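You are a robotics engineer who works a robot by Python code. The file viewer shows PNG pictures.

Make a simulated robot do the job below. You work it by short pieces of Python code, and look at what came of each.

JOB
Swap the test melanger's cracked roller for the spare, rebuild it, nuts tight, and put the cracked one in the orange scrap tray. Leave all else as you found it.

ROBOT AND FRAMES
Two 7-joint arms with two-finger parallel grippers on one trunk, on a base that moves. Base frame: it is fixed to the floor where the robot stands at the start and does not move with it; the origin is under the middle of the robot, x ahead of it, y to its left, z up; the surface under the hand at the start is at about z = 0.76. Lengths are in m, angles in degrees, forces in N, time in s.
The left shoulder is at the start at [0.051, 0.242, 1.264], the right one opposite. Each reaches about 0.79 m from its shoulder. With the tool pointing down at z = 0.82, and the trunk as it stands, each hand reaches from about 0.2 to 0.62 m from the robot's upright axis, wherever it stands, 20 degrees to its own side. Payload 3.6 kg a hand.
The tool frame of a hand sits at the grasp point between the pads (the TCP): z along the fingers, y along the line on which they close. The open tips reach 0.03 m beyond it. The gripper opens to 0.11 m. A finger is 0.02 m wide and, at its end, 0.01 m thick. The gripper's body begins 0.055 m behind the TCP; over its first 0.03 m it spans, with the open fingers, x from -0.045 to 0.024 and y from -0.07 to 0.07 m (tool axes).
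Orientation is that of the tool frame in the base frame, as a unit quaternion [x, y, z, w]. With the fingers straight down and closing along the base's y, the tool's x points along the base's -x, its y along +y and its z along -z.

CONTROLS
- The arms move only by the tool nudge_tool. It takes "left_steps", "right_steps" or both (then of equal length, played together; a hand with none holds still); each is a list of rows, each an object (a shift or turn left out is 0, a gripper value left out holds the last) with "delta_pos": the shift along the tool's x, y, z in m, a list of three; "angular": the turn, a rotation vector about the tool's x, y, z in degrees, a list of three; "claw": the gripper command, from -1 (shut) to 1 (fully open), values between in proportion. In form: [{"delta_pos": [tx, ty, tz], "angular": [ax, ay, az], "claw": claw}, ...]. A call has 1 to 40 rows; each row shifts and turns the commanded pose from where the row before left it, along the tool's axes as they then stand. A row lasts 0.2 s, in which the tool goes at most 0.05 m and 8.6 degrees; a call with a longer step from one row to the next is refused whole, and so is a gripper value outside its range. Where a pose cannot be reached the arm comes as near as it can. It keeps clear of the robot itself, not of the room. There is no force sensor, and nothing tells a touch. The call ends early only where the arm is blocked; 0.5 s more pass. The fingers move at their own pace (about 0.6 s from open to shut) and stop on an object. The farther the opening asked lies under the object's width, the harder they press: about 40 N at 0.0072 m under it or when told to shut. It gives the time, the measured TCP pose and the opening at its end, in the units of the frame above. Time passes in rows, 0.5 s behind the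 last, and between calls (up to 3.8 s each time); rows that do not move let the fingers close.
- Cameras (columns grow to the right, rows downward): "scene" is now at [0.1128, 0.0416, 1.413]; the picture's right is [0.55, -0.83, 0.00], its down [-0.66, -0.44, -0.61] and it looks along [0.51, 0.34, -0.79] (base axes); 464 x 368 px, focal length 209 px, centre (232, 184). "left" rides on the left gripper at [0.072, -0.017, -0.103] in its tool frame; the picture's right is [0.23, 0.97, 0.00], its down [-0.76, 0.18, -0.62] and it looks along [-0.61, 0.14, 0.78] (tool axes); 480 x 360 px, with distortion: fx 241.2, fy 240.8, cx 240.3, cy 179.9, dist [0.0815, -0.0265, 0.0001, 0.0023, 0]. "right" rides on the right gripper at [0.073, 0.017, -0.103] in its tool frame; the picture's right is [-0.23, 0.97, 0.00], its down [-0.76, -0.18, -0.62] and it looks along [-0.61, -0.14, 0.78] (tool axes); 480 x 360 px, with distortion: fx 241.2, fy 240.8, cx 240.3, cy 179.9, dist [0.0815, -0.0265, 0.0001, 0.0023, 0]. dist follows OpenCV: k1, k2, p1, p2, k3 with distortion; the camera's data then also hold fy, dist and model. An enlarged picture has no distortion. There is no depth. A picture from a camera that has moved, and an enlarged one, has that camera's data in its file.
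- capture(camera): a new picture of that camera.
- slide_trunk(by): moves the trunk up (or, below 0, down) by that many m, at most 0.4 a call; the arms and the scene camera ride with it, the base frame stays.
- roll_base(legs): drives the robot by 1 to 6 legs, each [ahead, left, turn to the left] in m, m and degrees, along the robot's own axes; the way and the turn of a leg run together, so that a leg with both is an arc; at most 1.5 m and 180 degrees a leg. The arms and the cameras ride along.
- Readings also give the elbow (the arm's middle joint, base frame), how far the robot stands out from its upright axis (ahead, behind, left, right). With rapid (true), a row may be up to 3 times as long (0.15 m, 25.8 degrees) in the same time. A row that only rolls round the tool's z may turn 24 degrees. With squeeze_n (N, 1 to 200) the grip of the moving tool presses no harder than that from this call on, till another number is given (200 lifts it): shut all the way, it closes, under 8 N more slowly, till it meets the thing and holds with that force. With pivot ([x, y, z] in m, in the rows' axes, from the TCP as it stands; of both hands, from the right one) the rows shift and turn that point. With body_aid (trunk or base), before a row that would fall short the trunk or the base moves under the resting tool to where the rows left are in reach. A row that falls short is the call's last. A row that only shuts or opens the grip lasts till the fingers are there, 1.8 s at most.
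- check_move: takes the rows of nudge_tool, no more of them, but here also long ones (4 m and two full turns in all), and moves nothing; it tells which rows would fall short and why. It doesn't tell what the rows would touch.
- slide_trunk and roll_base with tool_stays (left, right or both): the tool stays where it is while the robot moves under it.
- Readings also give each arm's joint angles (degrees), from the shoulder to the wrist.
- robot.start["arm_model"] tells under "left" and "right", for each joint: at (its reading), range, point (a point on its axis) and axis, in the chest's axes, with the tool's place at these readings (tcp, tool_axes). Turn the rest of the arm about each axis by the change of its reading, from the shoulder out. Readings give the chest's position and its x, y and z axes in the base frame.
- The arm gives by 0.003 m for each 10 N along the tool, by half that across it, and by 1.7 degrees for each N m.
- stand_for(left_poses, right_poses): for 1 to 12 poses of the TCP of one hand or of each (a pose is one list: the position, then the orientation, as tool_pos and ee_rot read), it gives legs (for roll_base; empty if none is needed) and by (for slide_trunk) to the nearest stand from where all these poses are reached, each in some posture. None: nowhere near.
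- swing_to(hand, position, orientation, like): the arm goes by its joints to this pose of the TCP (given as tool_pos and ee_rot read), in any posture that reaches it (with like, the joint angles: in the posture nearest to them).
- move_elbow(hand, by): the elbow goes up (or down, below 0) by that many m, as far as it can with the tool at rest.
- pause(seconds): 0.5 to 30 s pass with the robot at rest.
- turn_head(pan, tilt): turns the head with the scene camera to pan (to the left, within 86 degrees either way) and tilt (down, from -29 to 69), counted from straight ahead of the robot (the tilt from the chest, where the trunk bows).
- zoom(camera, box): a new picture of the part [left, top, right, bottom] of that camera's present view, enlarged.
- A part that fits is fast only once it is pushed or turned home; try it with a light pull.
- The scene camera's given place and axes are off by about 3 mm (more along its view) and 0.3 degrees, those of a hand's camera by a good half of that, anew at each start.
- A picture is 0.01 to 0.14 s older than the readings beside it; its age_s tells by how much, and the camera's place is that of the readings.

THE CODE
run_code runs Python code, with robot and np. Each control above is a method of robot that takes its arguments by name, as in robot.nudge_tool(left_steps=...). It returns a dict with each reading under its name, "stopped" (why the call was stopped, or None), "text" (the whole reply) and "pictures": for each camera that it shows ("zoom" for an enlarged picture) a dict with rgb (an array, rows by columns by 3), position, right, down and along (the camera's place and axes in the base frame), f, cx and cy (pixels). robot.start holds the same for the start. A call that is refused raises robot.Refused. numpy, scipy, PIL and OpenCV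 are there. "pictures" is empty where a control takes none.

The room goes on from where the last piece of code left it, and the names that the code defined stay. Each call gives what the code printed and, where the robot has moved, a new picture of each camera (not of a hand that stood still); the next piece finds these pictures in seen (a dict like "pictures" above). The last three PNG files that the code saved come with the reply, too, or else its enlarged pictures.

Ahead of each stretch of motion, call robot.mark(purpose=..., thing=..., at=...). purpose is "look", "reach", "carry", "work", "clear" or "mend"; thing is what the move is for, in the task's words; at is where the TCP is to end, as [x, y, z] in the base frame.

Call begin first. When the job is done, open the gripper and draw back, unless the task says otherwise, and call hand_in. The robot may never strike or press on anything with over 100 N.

Request:
begin()

```text
The code runs in /workdir/runs/start0.
clock: 0.0
left_tool_pos: [0.3064, 0.3656, 1.1865]
left_ee_rot: [-0.001, 1.0, 0.0, 0.0]
left_finger_gap: 0.1099
left_joint angles: [76.4, 83.0, -45.2, 130.5, 163.9, -144.9, 107.5]
left_elbow: [0.111, 0.5475, 1.2658]
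right_tool_pos: [0.4055, 0.0694, 1.2323]
right_ee_rot: [0.0, 1.0, 0.0, -0.001]
right_finger_gap: 0.1102
right_joint angles: [124.3, -0.7, -96.6, 80.0, -94.3, 107.9, -135.8]
right_elbow: [0.3255, -0.2108, 1.4169]
trunk travel left (down, up): [-0.379, 0.384]
robot x, y, heading: [0.0013, 0.0019, -0.1]
stands out: [0.465, 0.281, 0.619, 0.296]
chest position: [0.0317, 0.0001, 1.2652]
chest axes: [[0.9962, 0.0, -0.0865], [0.0, 1.0, -0.0002], [0.0865, 0.0002, 0.9962]]
head pan, tilt: [33.6, 52.4]
at 0 s; pictures: scene, right, left
```

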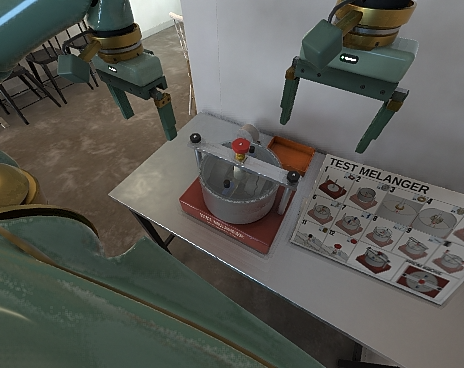

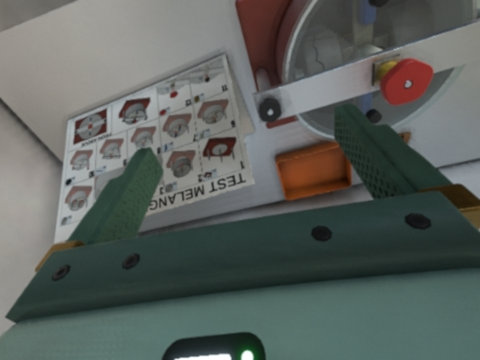

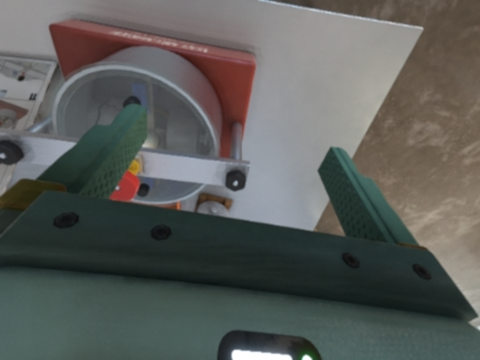

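```python
from PIL import Image
import os
print(robot.start.keys())
print(robot.start['arm_model'])
def save(p,name,scale=1):
    im=Image.fromarray(p['rgb'])
    if scale!=1: im=im.resize((int(im.width*scale),int(im.height*scale)),Image.LANCZOS)
    im.save(name)
for b,n in [([285,145,464,310],'a.png'),([170,110,330,260],'b.png')]:
    r=robot.zoom(camera='scene',box=b)
    p=r['pictures']['zoom']; print({k:v for k,v in p.items() if k!='rgb'},p['rgb'].shape)
    save(p,n)
```

```text
dict_keys(['stopped', 'text', 'clock', 'left_tool_pos', 'left_ee_rot', 'left_finger_gap', 'left_joint angles', 'left_elbow', 'right_tool_pos', 'right_ee_rot', 'right_finger_gap', 'right_joint angles', 'right_elbow', 'trunk travel left (down, up)', 'robot x, y, heading', 'stands out', 'chest position', 'chest axes', 'head pan, tilt', 'pictures', 'arm_model'])
{'left': {'at': [76.42, 82.96, -45.16, 130.53, 163.86, -144.9, 107.49], 'range': [[-66.0, 170.0], [-23.0, 147.0], [-147.0, 147.0], [2.0, 144.0], [-164.0, 164.0], [-164.0, 164.0], [-172.0, 172.0]], 'point': [[0.0195, 0.1734, 0.0003], [0.0195, 0.2414, 0.0003], [0.0306, 0.3343, -0.0024], [0.0814, 0.5485, 0.0066], [0.1525, 0.5034, 0.054], [0.2638, 0.3641, 0.1351], [0.2686, 0.3641, 0.0803]], 'axis': [[0.0, -1.0, -0.0002], [0.2344, -0.0002, 0.9721], [-0.1191, -0.9925, 0.0285], [0.5141, -0.0862, -0.8534], [-0.5682, 0.7111, -0.4142], [-0.8665, 0.2594, 0.4265], [-0.0869, -0.0001, 0.9962]], 'slides': [False, False, False, False, False, False, False], 'tcp': [0.2803, 0.3641, -0.0542], 'tool_axes': [[-0.9962, -0.001, -0.0869], [-0.001, 1.0, 0.0], [0.0869, 0.0001, -0.9962]]}, 'right': {'at': [124.33, -0.73, -96.61, 80.01, -94.31, 107.88, -135.79], 'range': [[-66.0, 170.0], [-23.0, 147.0], [-147.0, 147.0], [2.0, 144.0], [-164.0, 164.0], [-164.0, 164.0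], [-172.0, 172.0]], 'point': [[0.0195, -0.174, 0.0002], [0.0195, -0.242, 0.0002], [0.0967, -0.2408, 0.053], [0.2786, -0.2091, 0.1732], [0.3202, -0.1234, 0.1897], [0.3588, 0.0686, 0.1893], [0.3635, 0.0686, 0.1345]], 'axis': [[0.0, -1.0, -0.0002], [0.5643, 0.0002, -0.8256], [0.8255, 0.0126, 0.5642], [-0.5617, 0.1149, 0.8193], [0.1969, 0.9804, -0.0024], [-0.5588, 0.621, -0.5496], [0.0857, 0.0007, -0.9963]], 'slides': [False, False, False, False, False, False, False], 'tcp': [0.3751, 0.0687, -0.0001], 'tool_axes': [[-0.9963, -0.0001, -0.0857], [-0.0001, 1.0, 0.0007], [0.0857, 0.0007, -0.9963]]}}
{'position': array([0.1128, 0.0416, 1.413 ]), 'right': array([ 0.5527, -0.8334,  0.    ]), 'down': array([-0.6606, -0.4381, -0.6096]), 'along': array([ 0.508 ,  0.337 , -0.7927]), 'f': 467.1, 'cx': -53.4, 'cy': 87.0, 'age_s': 0.057} (368, 464, 3)
{'position': array([0.1128, 0.0416, 1.413 ]), 'right': array([ 0.5527, -0.8334,  0.    ]), 'down': array([-0.6606, -0.4381, -0.6096]), 'along': array([ 0.508 ,  0.337 , -0.7927]), 'f': 513.8, 'cx': 187.8, 'cy': 181.5, 'age_s': 0.057} (368, 464, 3)
at 0 s; pictures: a.png, b.png
```

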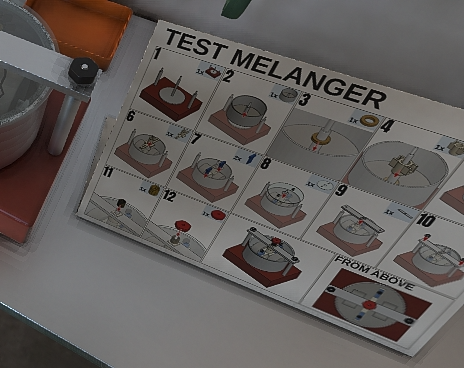

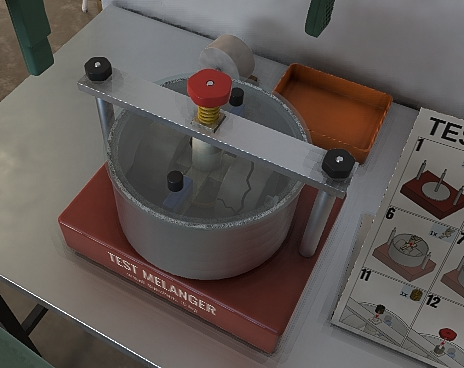

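```python
def zoom(cam,box,name=None,scale=2):
    r=robot.zoom(camera=cam,box=box)
    p=r['pictures']['zoom']
    if name: save(p,name,scale)
    return p
zoom('scene',[310,160,388,222],'a.png')
zoom('scene',[370,180,448,242],'b.png')
zoom('scene',[290,195,368,257],'c.png')
```

```text
at 0 s; pictures: a.png, b.png, c.png
```

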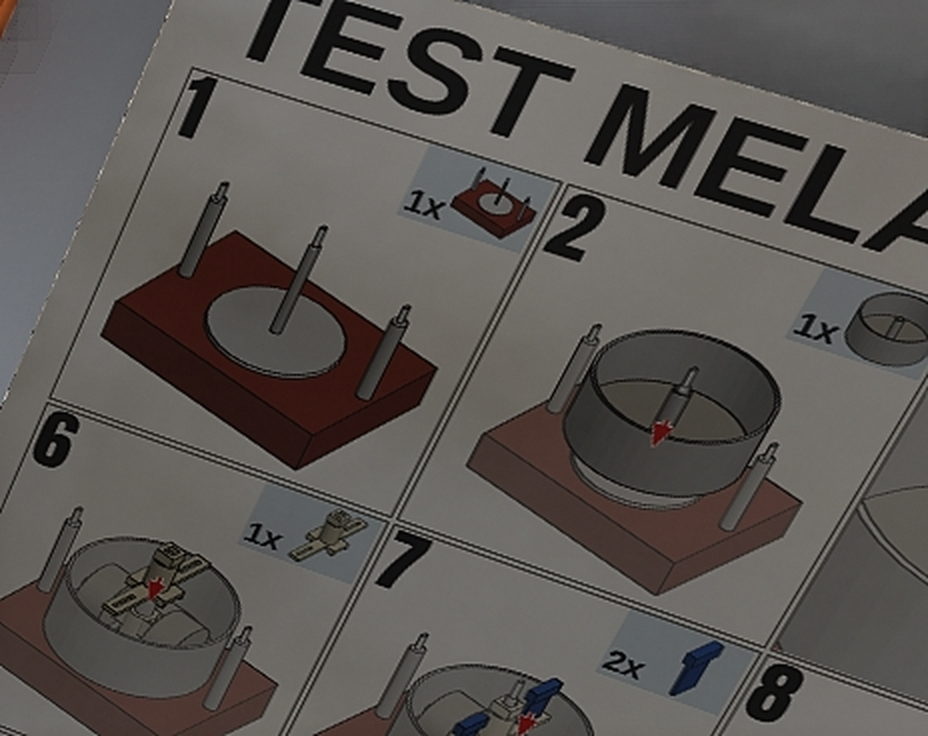

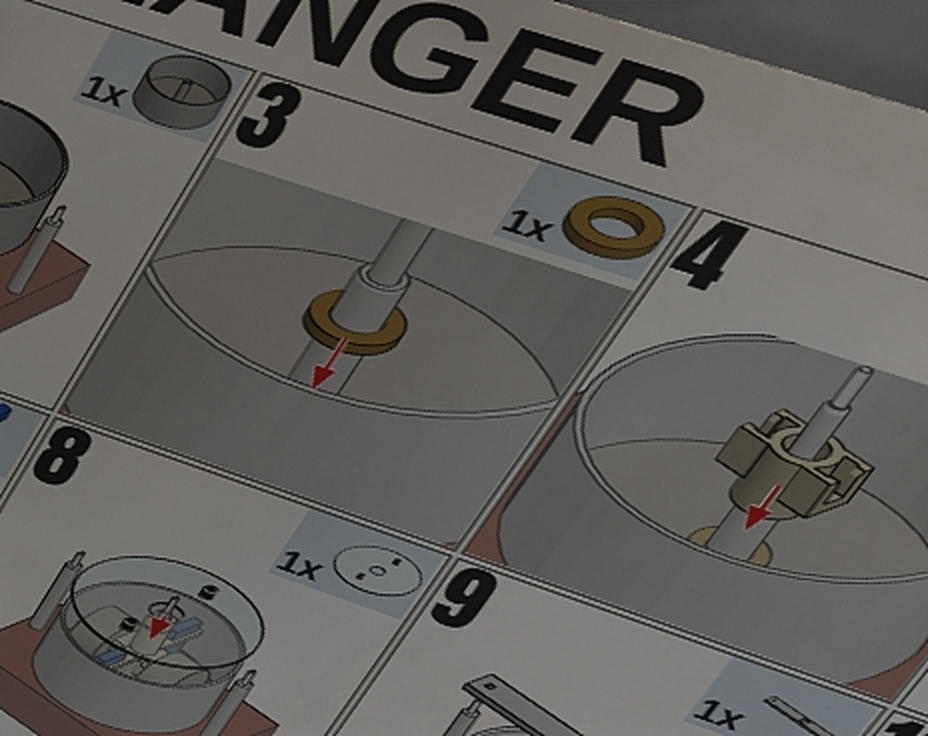

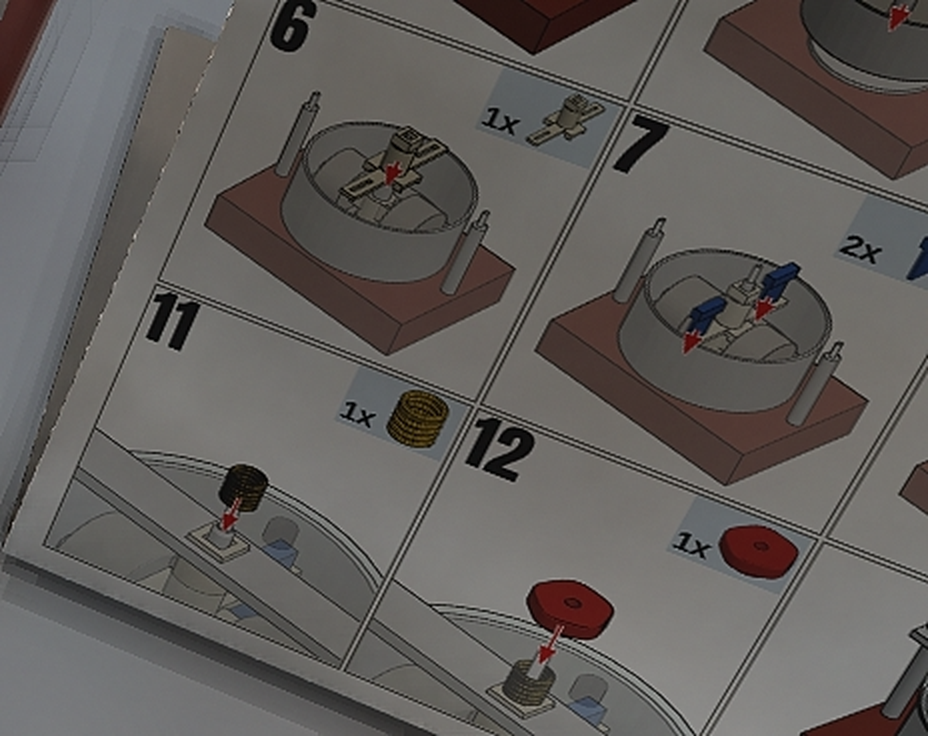

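```python
zoom('scene',[340,215,418,277],'a.png')
zoom('scene',[386,235,464,305],'b.png')
zoom('right',[50,90,170,240],'c.png')
```

```text
at 0 s; pictures: a.png, b.png, c.png
```

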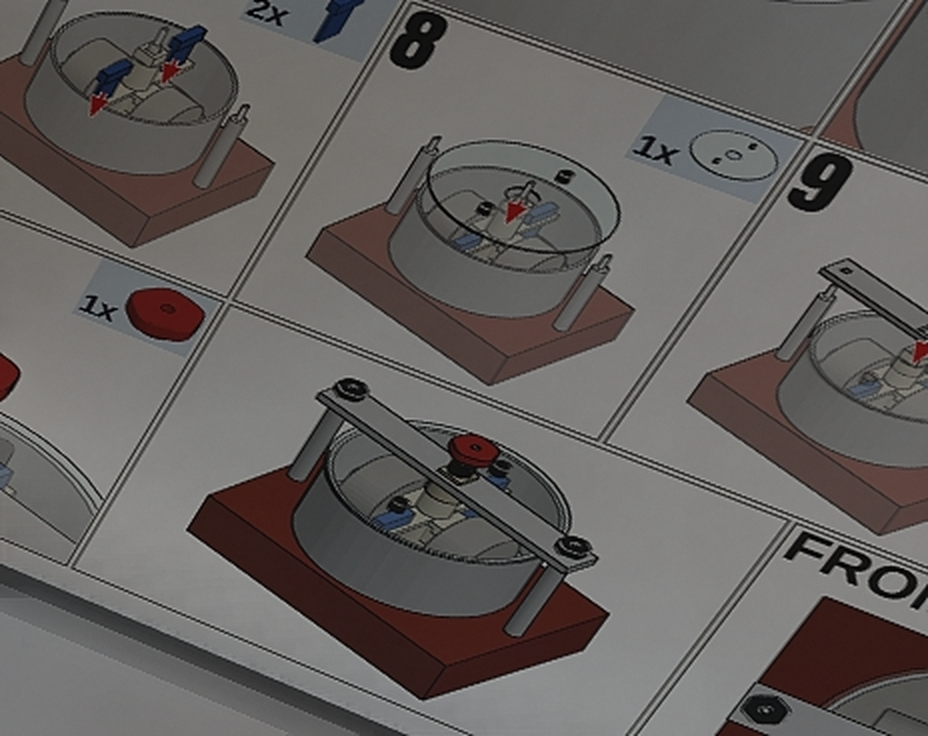

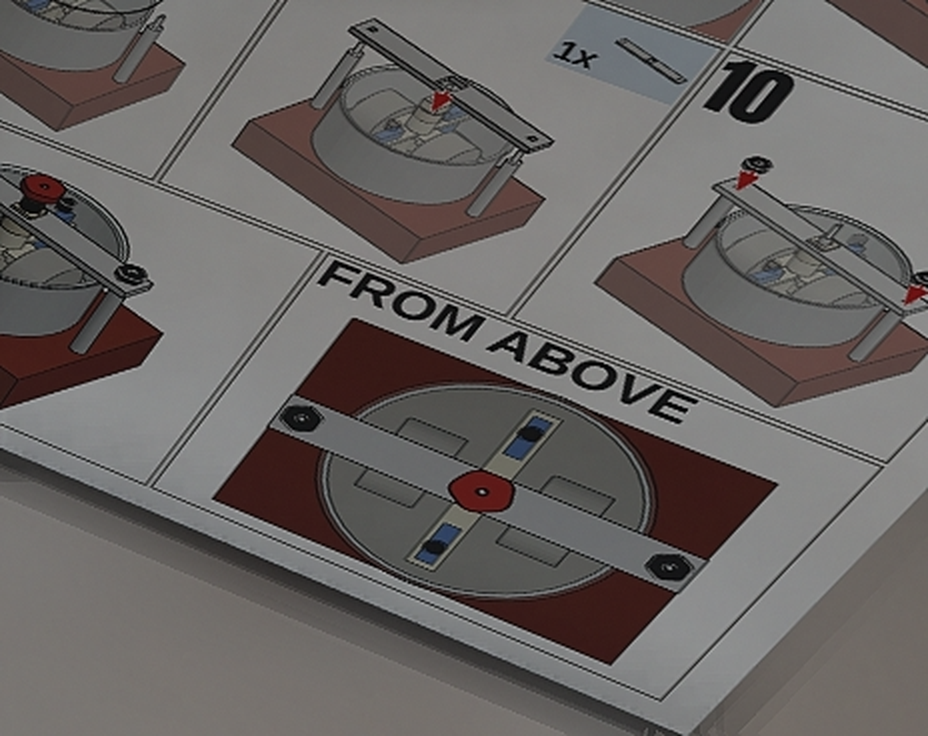

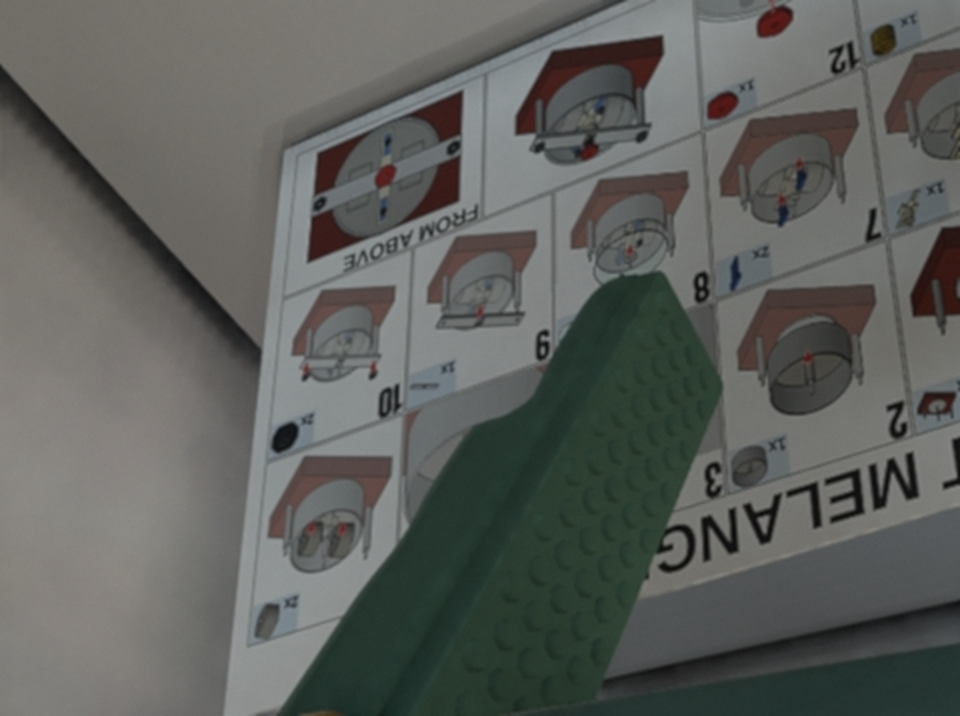

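```python
zoom('right',[55,175,115,225],'a.png')
zoom('scene',[200,115,290,190],'b.png')
zoom('scene',[195,155,285,230],'c.png')
```

```text
at 0 s; pictures: a.png, b.png, c.png
```

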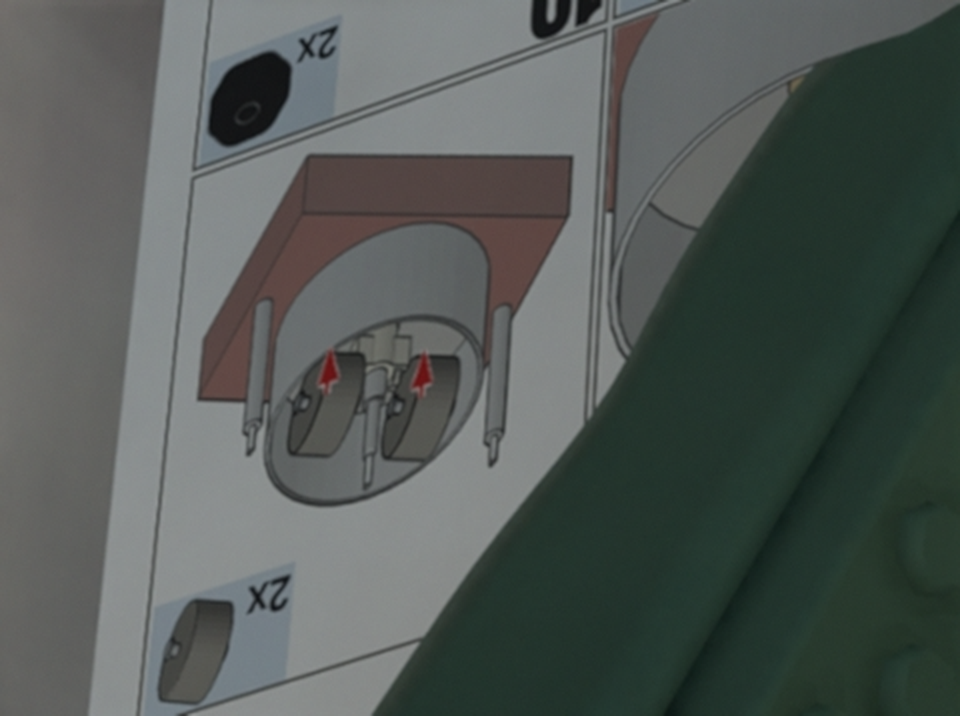

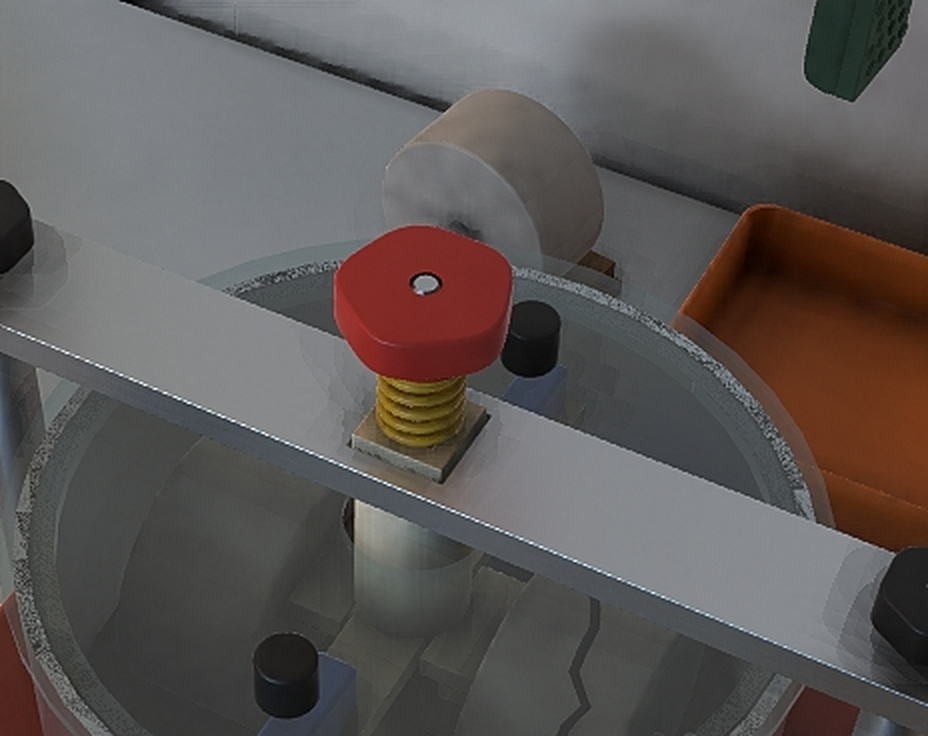

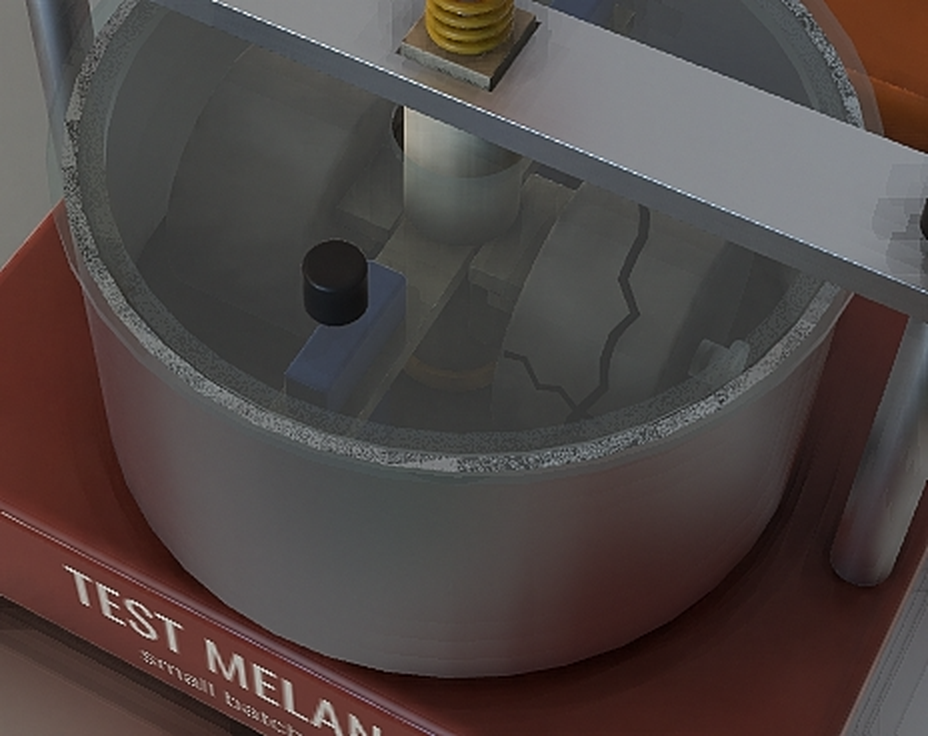

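```python
zoom('left',[0,20,280,230],'a.png')
zoom('right',[230,0,480,200],'b.png')
zoom('left',[170,150,260,230],'c.png')
```

```text
at 0 s; pictures: a.png, b.png, c.png
```

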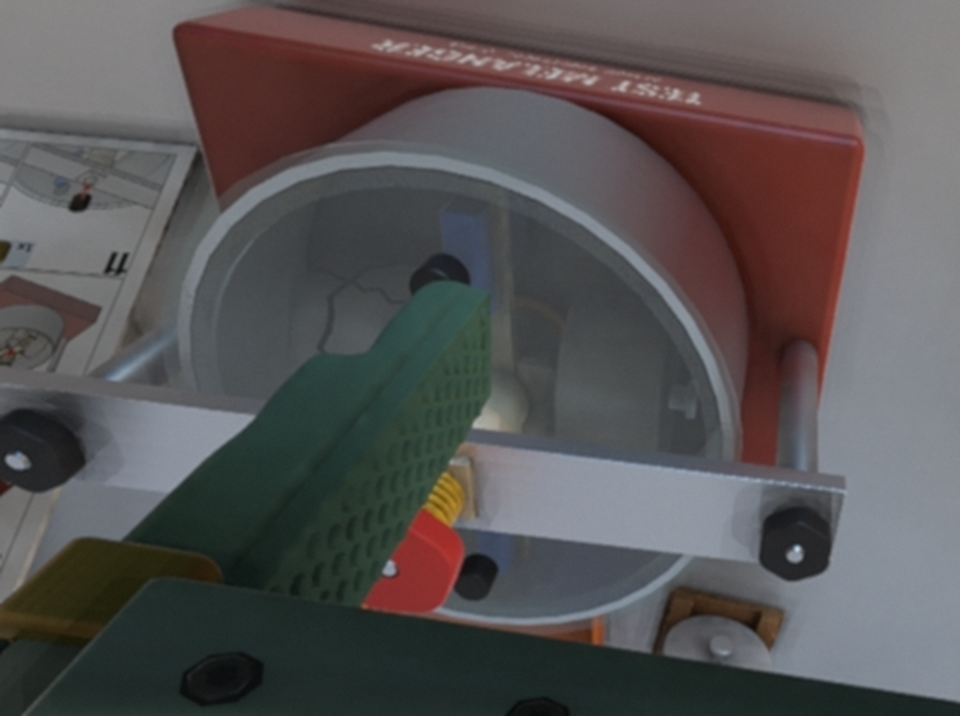

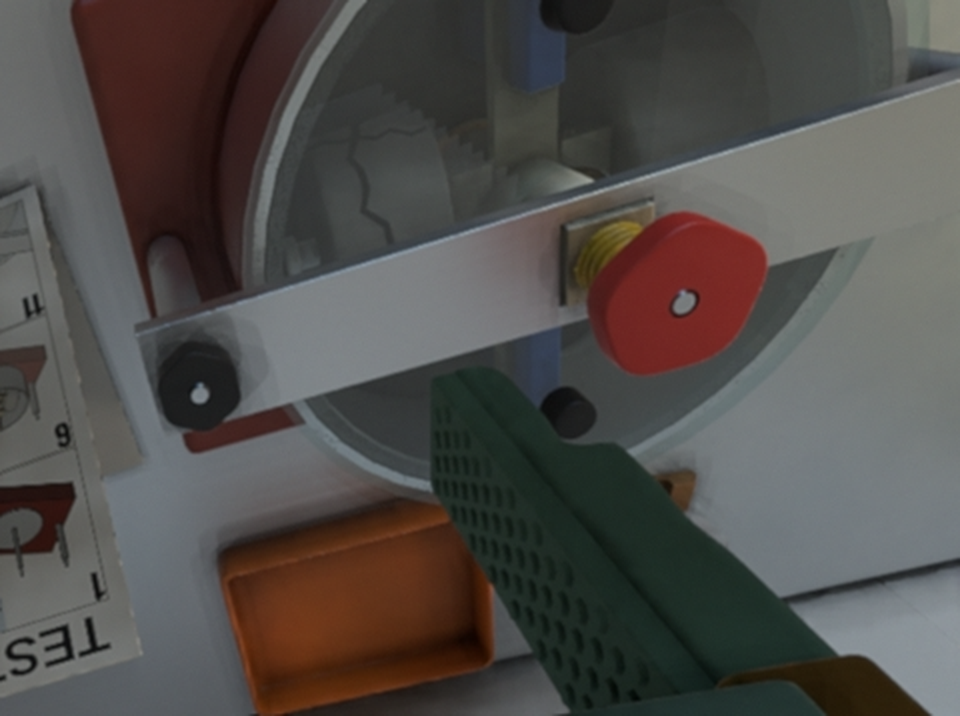

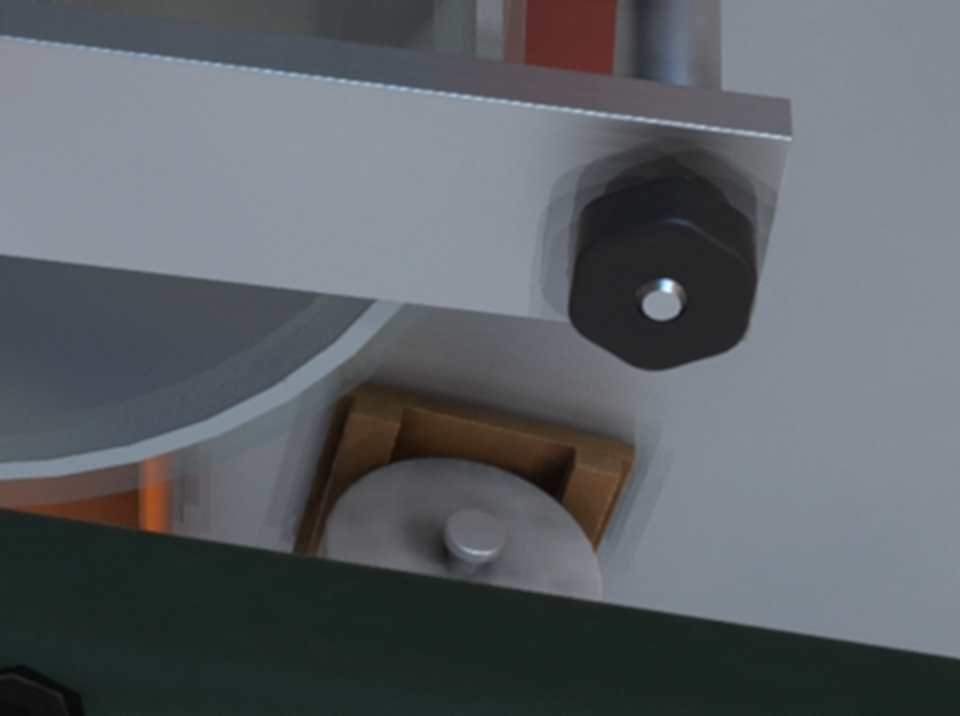

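```python
import cv2
from scipy.spatial.transform import Rotation as Rot
Z={}
def zoom(cam,box,name,scale=2):
    r=robot.zoom(camera=cam,box=[float(b) for b in box])
    p=dict(r['pictures']['zoom']); p['scale']=scale
    Z[name]=p
    save(p,name+'.png',scale)
    return p
def ray(p,U,V):
    if isinstance(p,str): p=Z[p]
    s=p.get('scale',1)
    u=U/s; v=V/s
    if 'dist' in p and p['dist'] is not None:
        K=np.array([[p['f'],0,p['cx']],[0,p.get('fy',p['f']),p['cy']],[0,0,1]])
        x,y=cv2.undistortPoints(np.array([[[u,v]]],float),K,np.array(p['dist'],float))[0,0]
    else:
        x=(u-p['cx'])/p['f']; y=(v-p['cy'])/p.get('fy',p['f'])
    d=np.array(p['along'])+x*np.array(p['right'])+y*np.array(p['down'])
    return np.array(p['position'],float),d/np.linalg.norm(d)
def tri(*obs):
    A=np.zeros((3,3));b=np.zeros(3);R=[ray(*o) for o in obs]
    for o,d in R:
        M=np.eye(3)-np.outer(d,d);A+=M;b+=M@o
    x=np.linalg.solve(A,b)
    res=[np.linalg.norm((np.eye(3)-np.outer(d,d))@(x-o)) for o,d in R]
    return x.round(4),np.round(res,4)
def onz(p,U,V,z):
    o,d=ray(p,U,V); return (o+d*(z-o[2])/d[2]).round(4)
def proj(p,X):
    if isinstance(p,str): p=Z[p]
    X=np.array(X,float)-np.array(p['position'])
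    x=X@np.array(p['right']);y=X@np.array(p['down']);z=X@np.array(p['along'])
    x=x/z;y=y/z
    if 'dist' in p and p['dist'] is not None:
        k1,k2,p1,p2,k3=p['dist'];r2=x*x+y*y;g=1+k1*r2+k2*r2*r2+k3*r2**3
        x,y=x*g+2*p1*x*y+p2*(r2+2*x*x),y*g+p1*(r2+2*y*y)+2*p2*x*y
    s=p.get('scale',1)
    return np.array([(x*p['f']+p['cx'])*s,(y*p.get('fy',p['f'])+p['cy'])*s]).T
S0=robot.start['pictures']
print({k:v for k,v in S0['left'].items() if k!='rgb'})
zoom('scene',[175,120,253,182],'s1')
zoom('scene',[240,135,318,197],'s2')
zoom('left',[0,125,150,225],'l1')
```

```text
{'position': array([0.2328, 0.3474, 1.2878]), 'right': array([-2.289e-01,  9.734e-01,  2.000e-04]), 'down': array([0.7621, 0.179 , 0.6223]), 'along': array([ 0.6057,  0.1426, -0.7828]), 'f': 241.2, 'cx': 240.3, 'cy': 179.9, 'fy': 240.8, 'dist': array([ 0.0815, -0.0265,  0.0001,  0.0023,  0.    ]), 'model': 'radial', 'age_s': 0.03}
at 0 s; pictures: s1.png, s2.png, l1.png
```

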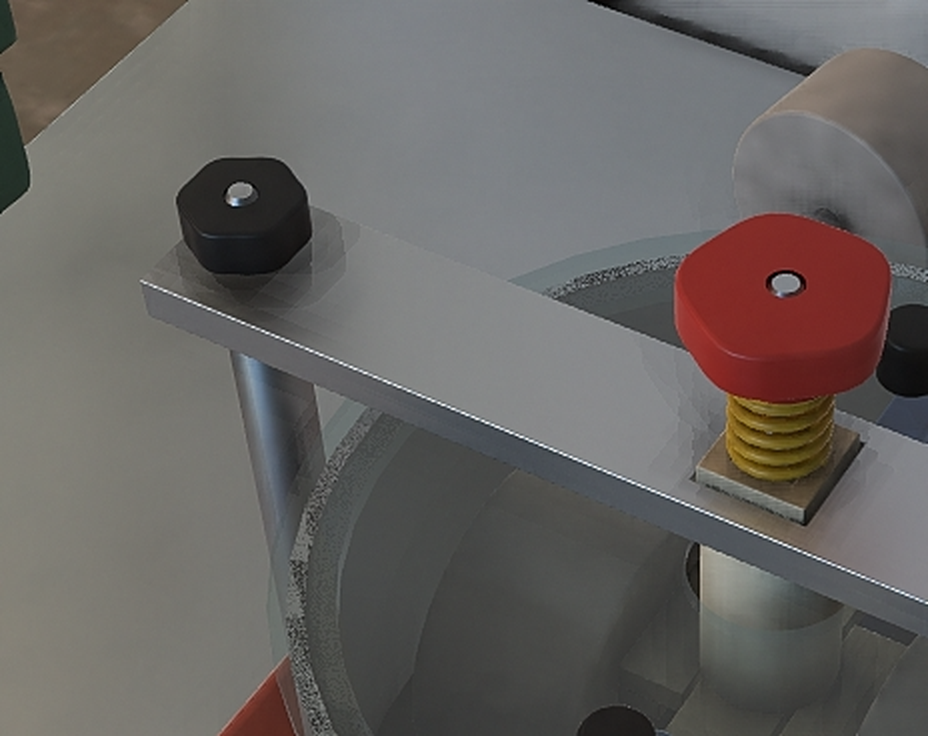

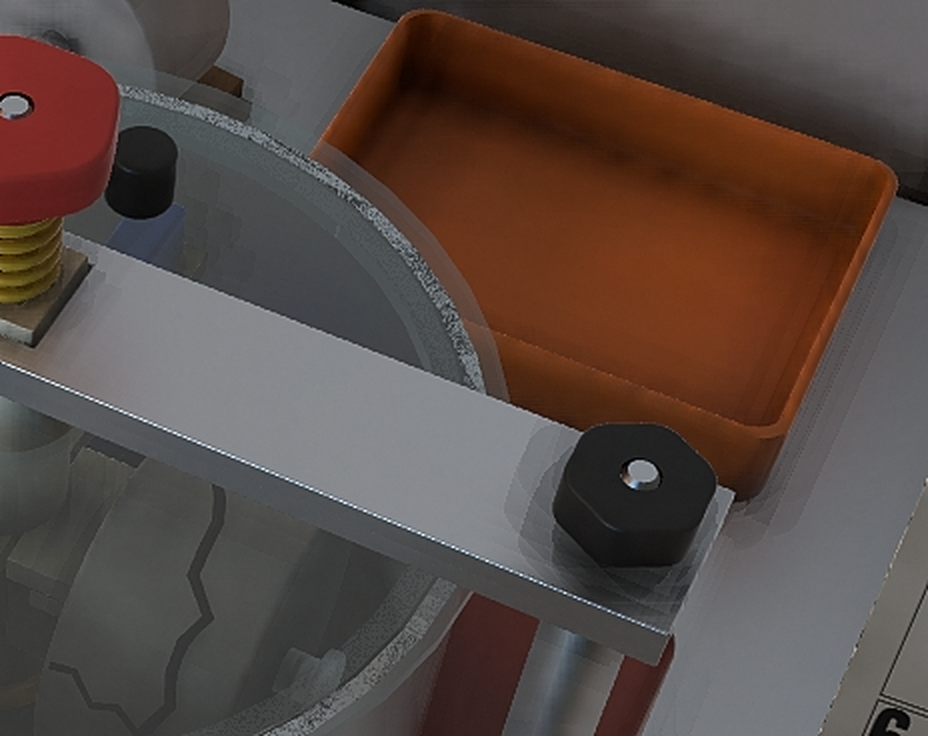

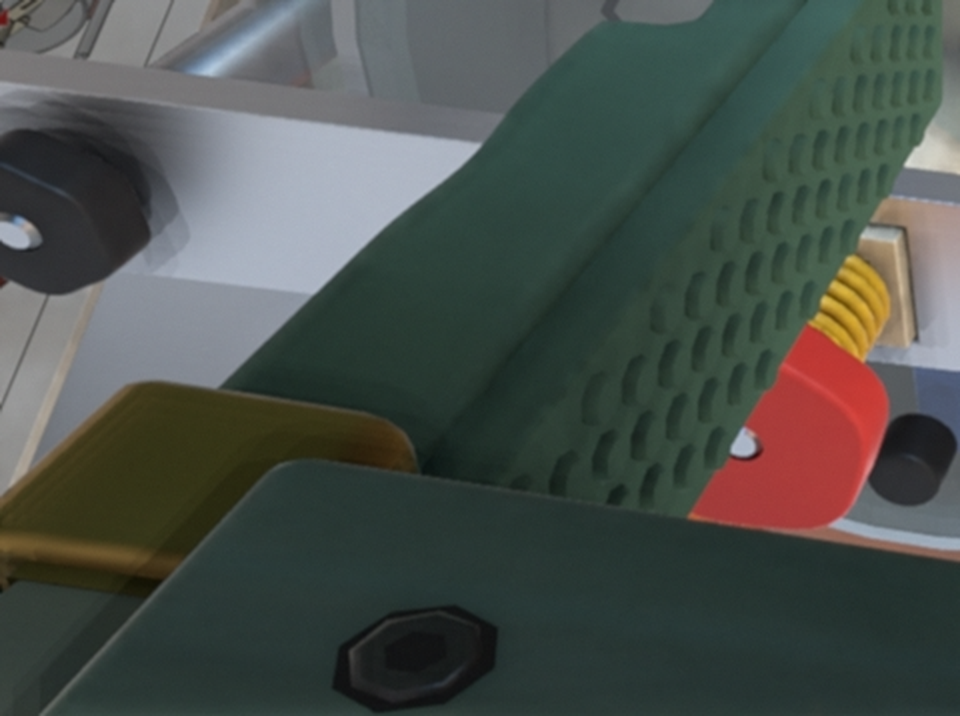

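```python
zoom('left',[170,150,260,230],'l2')
zoom('right',[240,70,330,140],'r1')
zoom('right',[355,40,455,130],'r2')
```

```text
at 0 s; pictures: l2.png, r1.png, r2.png
```

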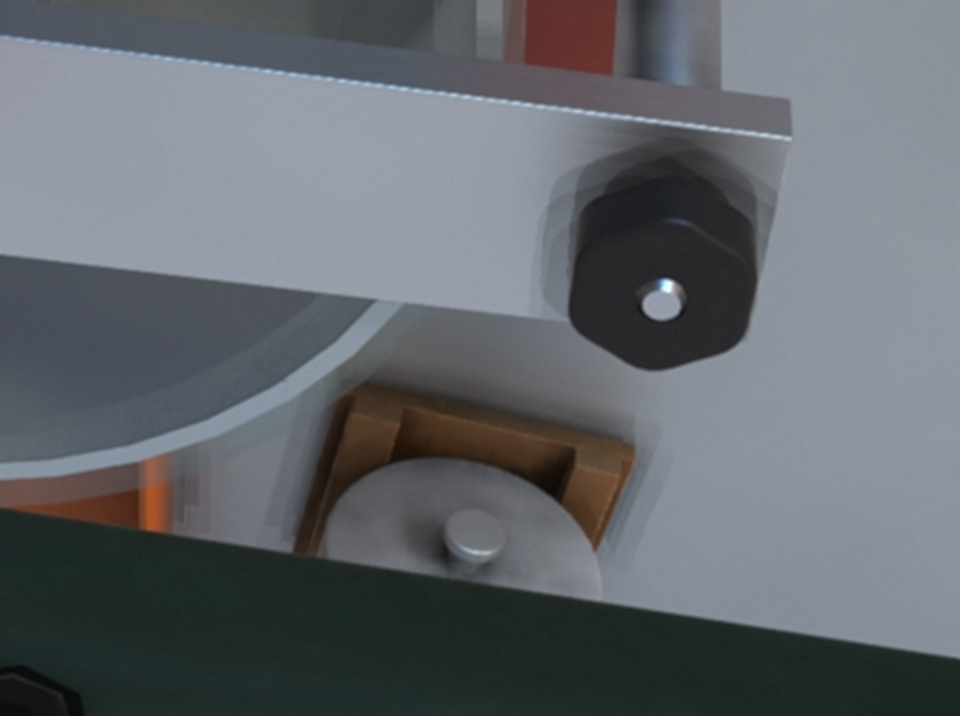

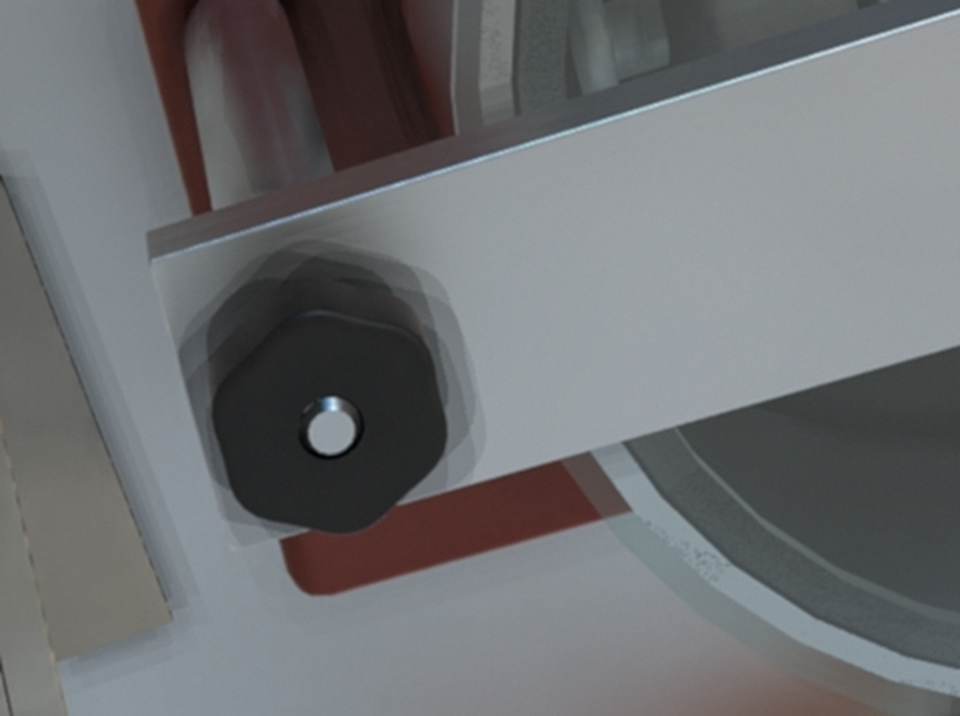

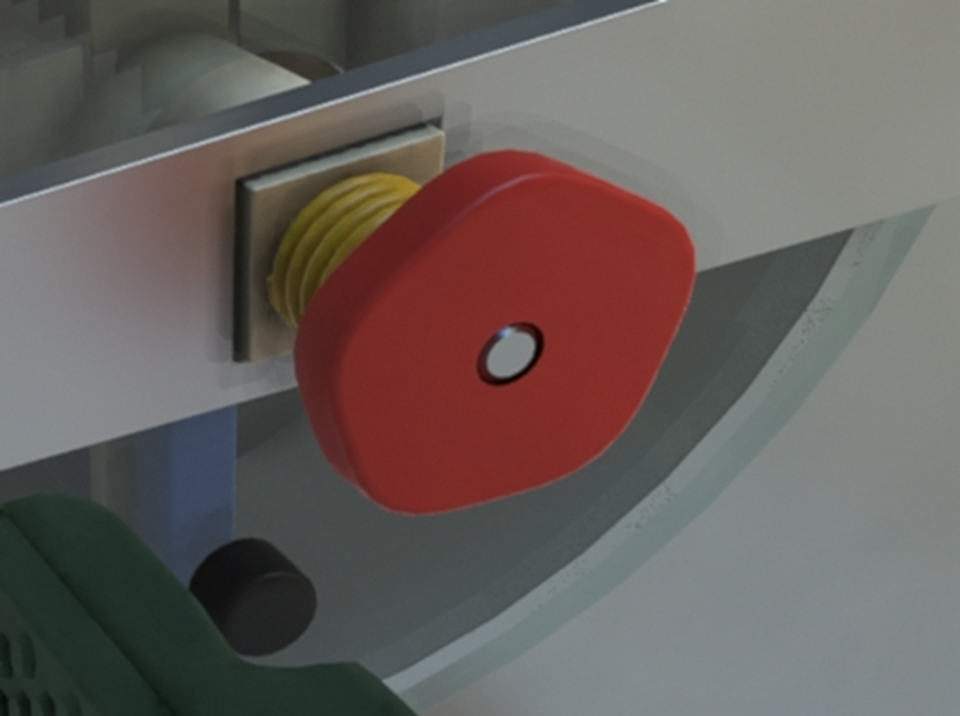

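```python
print('L stud',tri(('s1',240,190),('l2',661,304)))
print('R stud',tri(('s2',642,471),('l1',14,234),('r1',331,432)))
print('R stud',tri(('l1',14,234),('r1',331,432)))
print('C stud',tri(('s1',786,283),('l1',741,443),('r2',511,355)))
print('C stud',tri(('l1',741,443),('r2',511,355)))
print('bar corner L front top',tri(('s1',141,281),('l2',791,138)))
print('bar corner L front bot',tri(('s1',149,314),('l2',790,100)))
print('bar corner R front top',tri(('s2',668,633),('r1',152,261)))
print('bar corner R front bot',tri(('s2',656,666),('r1',147,233)))
print('far lid knob top',tri(('s2',141,150),('l1',909,479),('r2',270,611)))
print('sq top front right',tri(('s1',803,507),('r2',247,191)))
print('sq top front left',tri(('s1',696,468),('r2',444,133),('l1',896,238)))
```

```text
L stud (array([0.4479, 0.3905, 1.0225]), array([0.0008, 0.0008]))
R stud (array([0.4718, 0.0962, 1.0212]), array([0.0016, 0.0015, 0.002 ]))
R stud (array([0.4731, 0.0947, 1.0195]), array([0.0013, 0.0013]))
C stud (array([0.461 , 0.2442, 1.056 ]), array([0.0007, 0.0016, 0.0017]))
C stud (array([0.4614, 0.2438, 1.0557]), array([0.0016, 0.0016]))
bar corner L front top (array([0.4252, 0.4065, 1.0028]), array([0.0008, 0.0008]))
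bar corner L front bot (array([0.4254, 0.4067, 0.9917]), array([0.0009, 0.0009]))
bar corner R front top (array([0.4528, 0.0773, 1.001 ]), array([0.0014, 0.0014]))
bar corner R front bot (array([0.453 , 0.0771, 0.9894]), array([0.0014, 0.0014]))
far lid knob top (array([0.5364, 0.2504, 0.9816]), array([0.001 , 0.0016, 0.0013]))
sq top front right (array([0.4505, 0.2306, 1.0035]), array([0.0011, 0.0011]))
sq top front left (array([0.4458, 0.2567, 1.0057]), array([0.0007, 0.0018, 0.0019]))
at 0 s; pictures: none, as the robot has not moved
```

```python
Z['S']=dict(S0['scene']);Z['L']=dict(S0['left']);Z['R']=dict(S0['right'])
print('table front-left corner',tri(('S',108,195),('L',423,27)))
zt=0.76
for n,(u,v) in dict(fl=(108,195),bl=(200,111),f2=(380,360),f1=(250,277),sheet_fl=(290,241),sheet_fr=(441,305),sheet_bl=(327,153),back1=(318,151)).items():
    print(n,onz('S',u,v,zt))
save(S0['scene'],'a.png',2.5);save(S0['left'],'b.png',2);save(S0['right'],'c.png',2)
```

```text
table front-left corner (array([0.2262, 0.6769, 0.7653]), array([0.0016, 0.0016]))
fl [0.2284 0.681  0.76  ]
bl [0.8487 0.7361 0.76  ]
f2 [ 0.2846 -0.2687  0.76  ]
f1 [0.2738 0.0851 0.76  ]
sheet_fl [0.4406 0.0327 0.76  ]
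sheet_fr [ 0.4994 -0.385   0.76  ]
sheet_bl [0.909  0.0637 0.76  ]
back1 [0.8993 0.1014 0.76  ]
at 0 s; pictures: a.png, b.png, c.png
```

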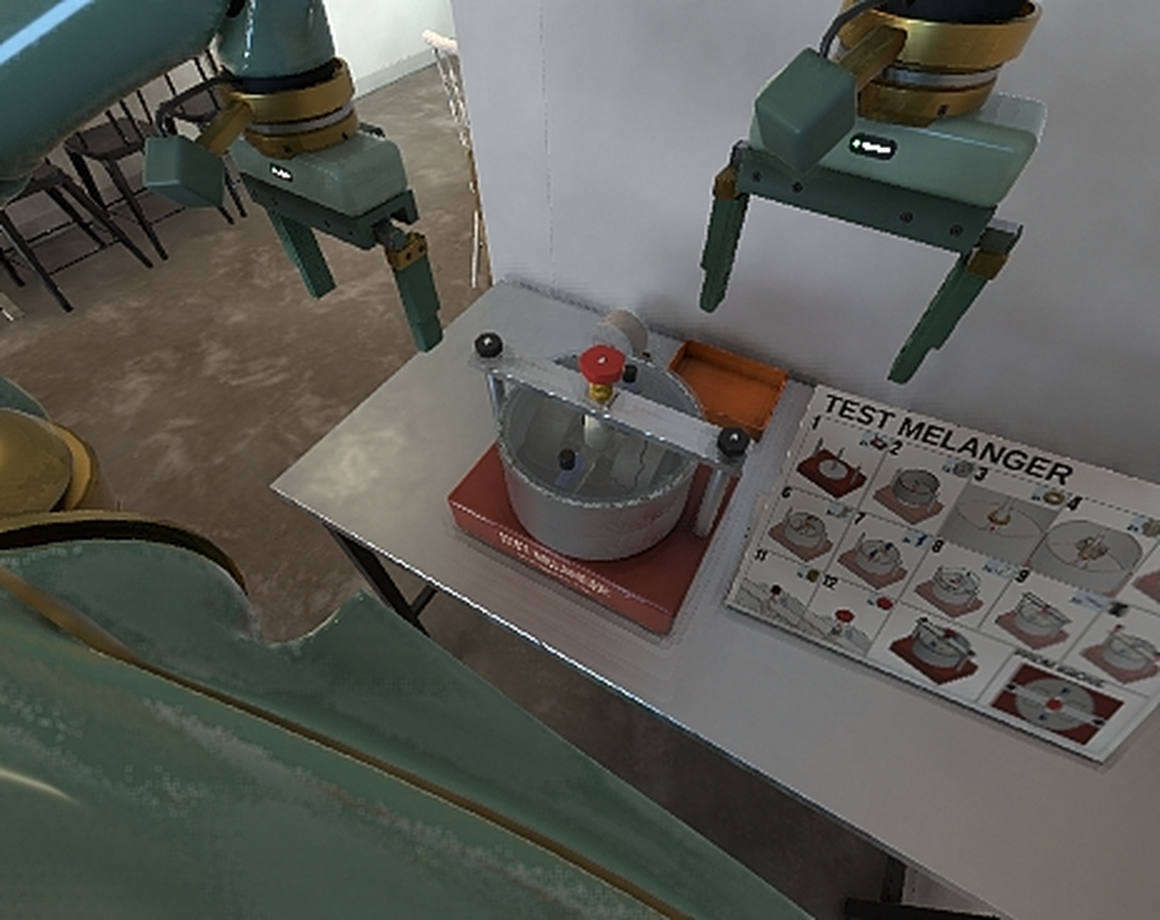

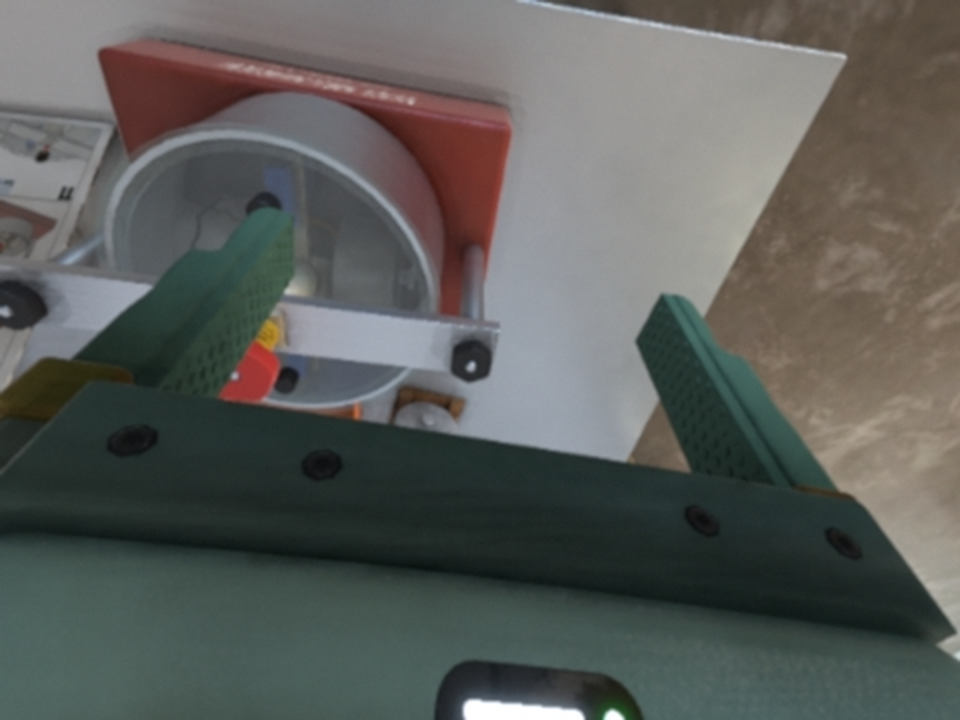

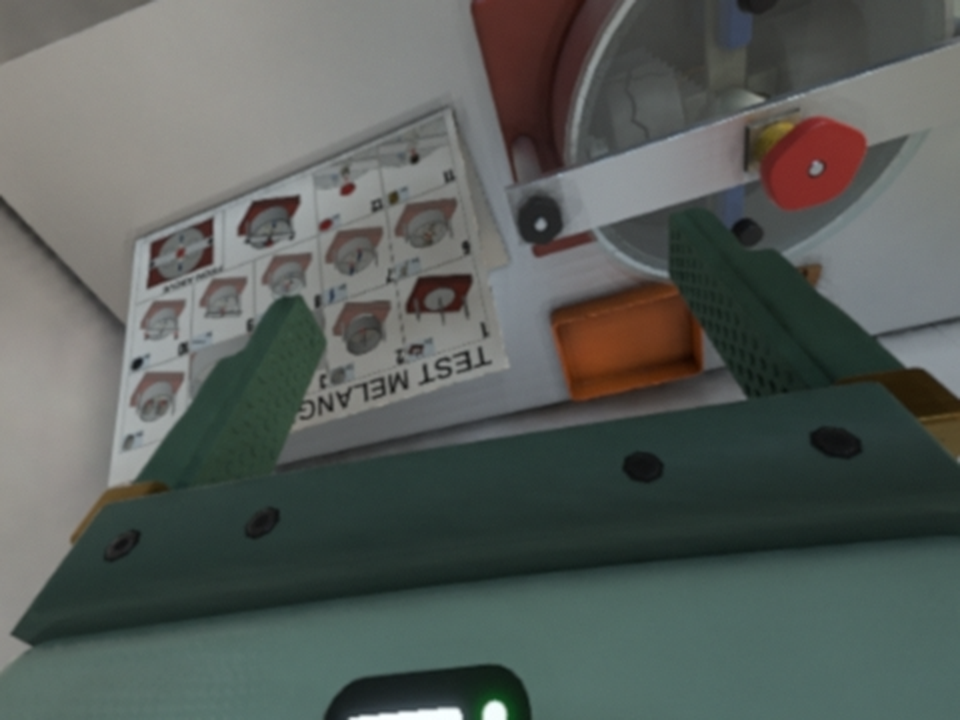

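```python
zoom('scene',[170,180,290,275],'s3')
zoom('left',[30,0,280,150],'l3')
zoom('right',[260,120,430,220],'r3')
```

```text
at 0 s; pictures: s3.png, l3.png, r3.png
```

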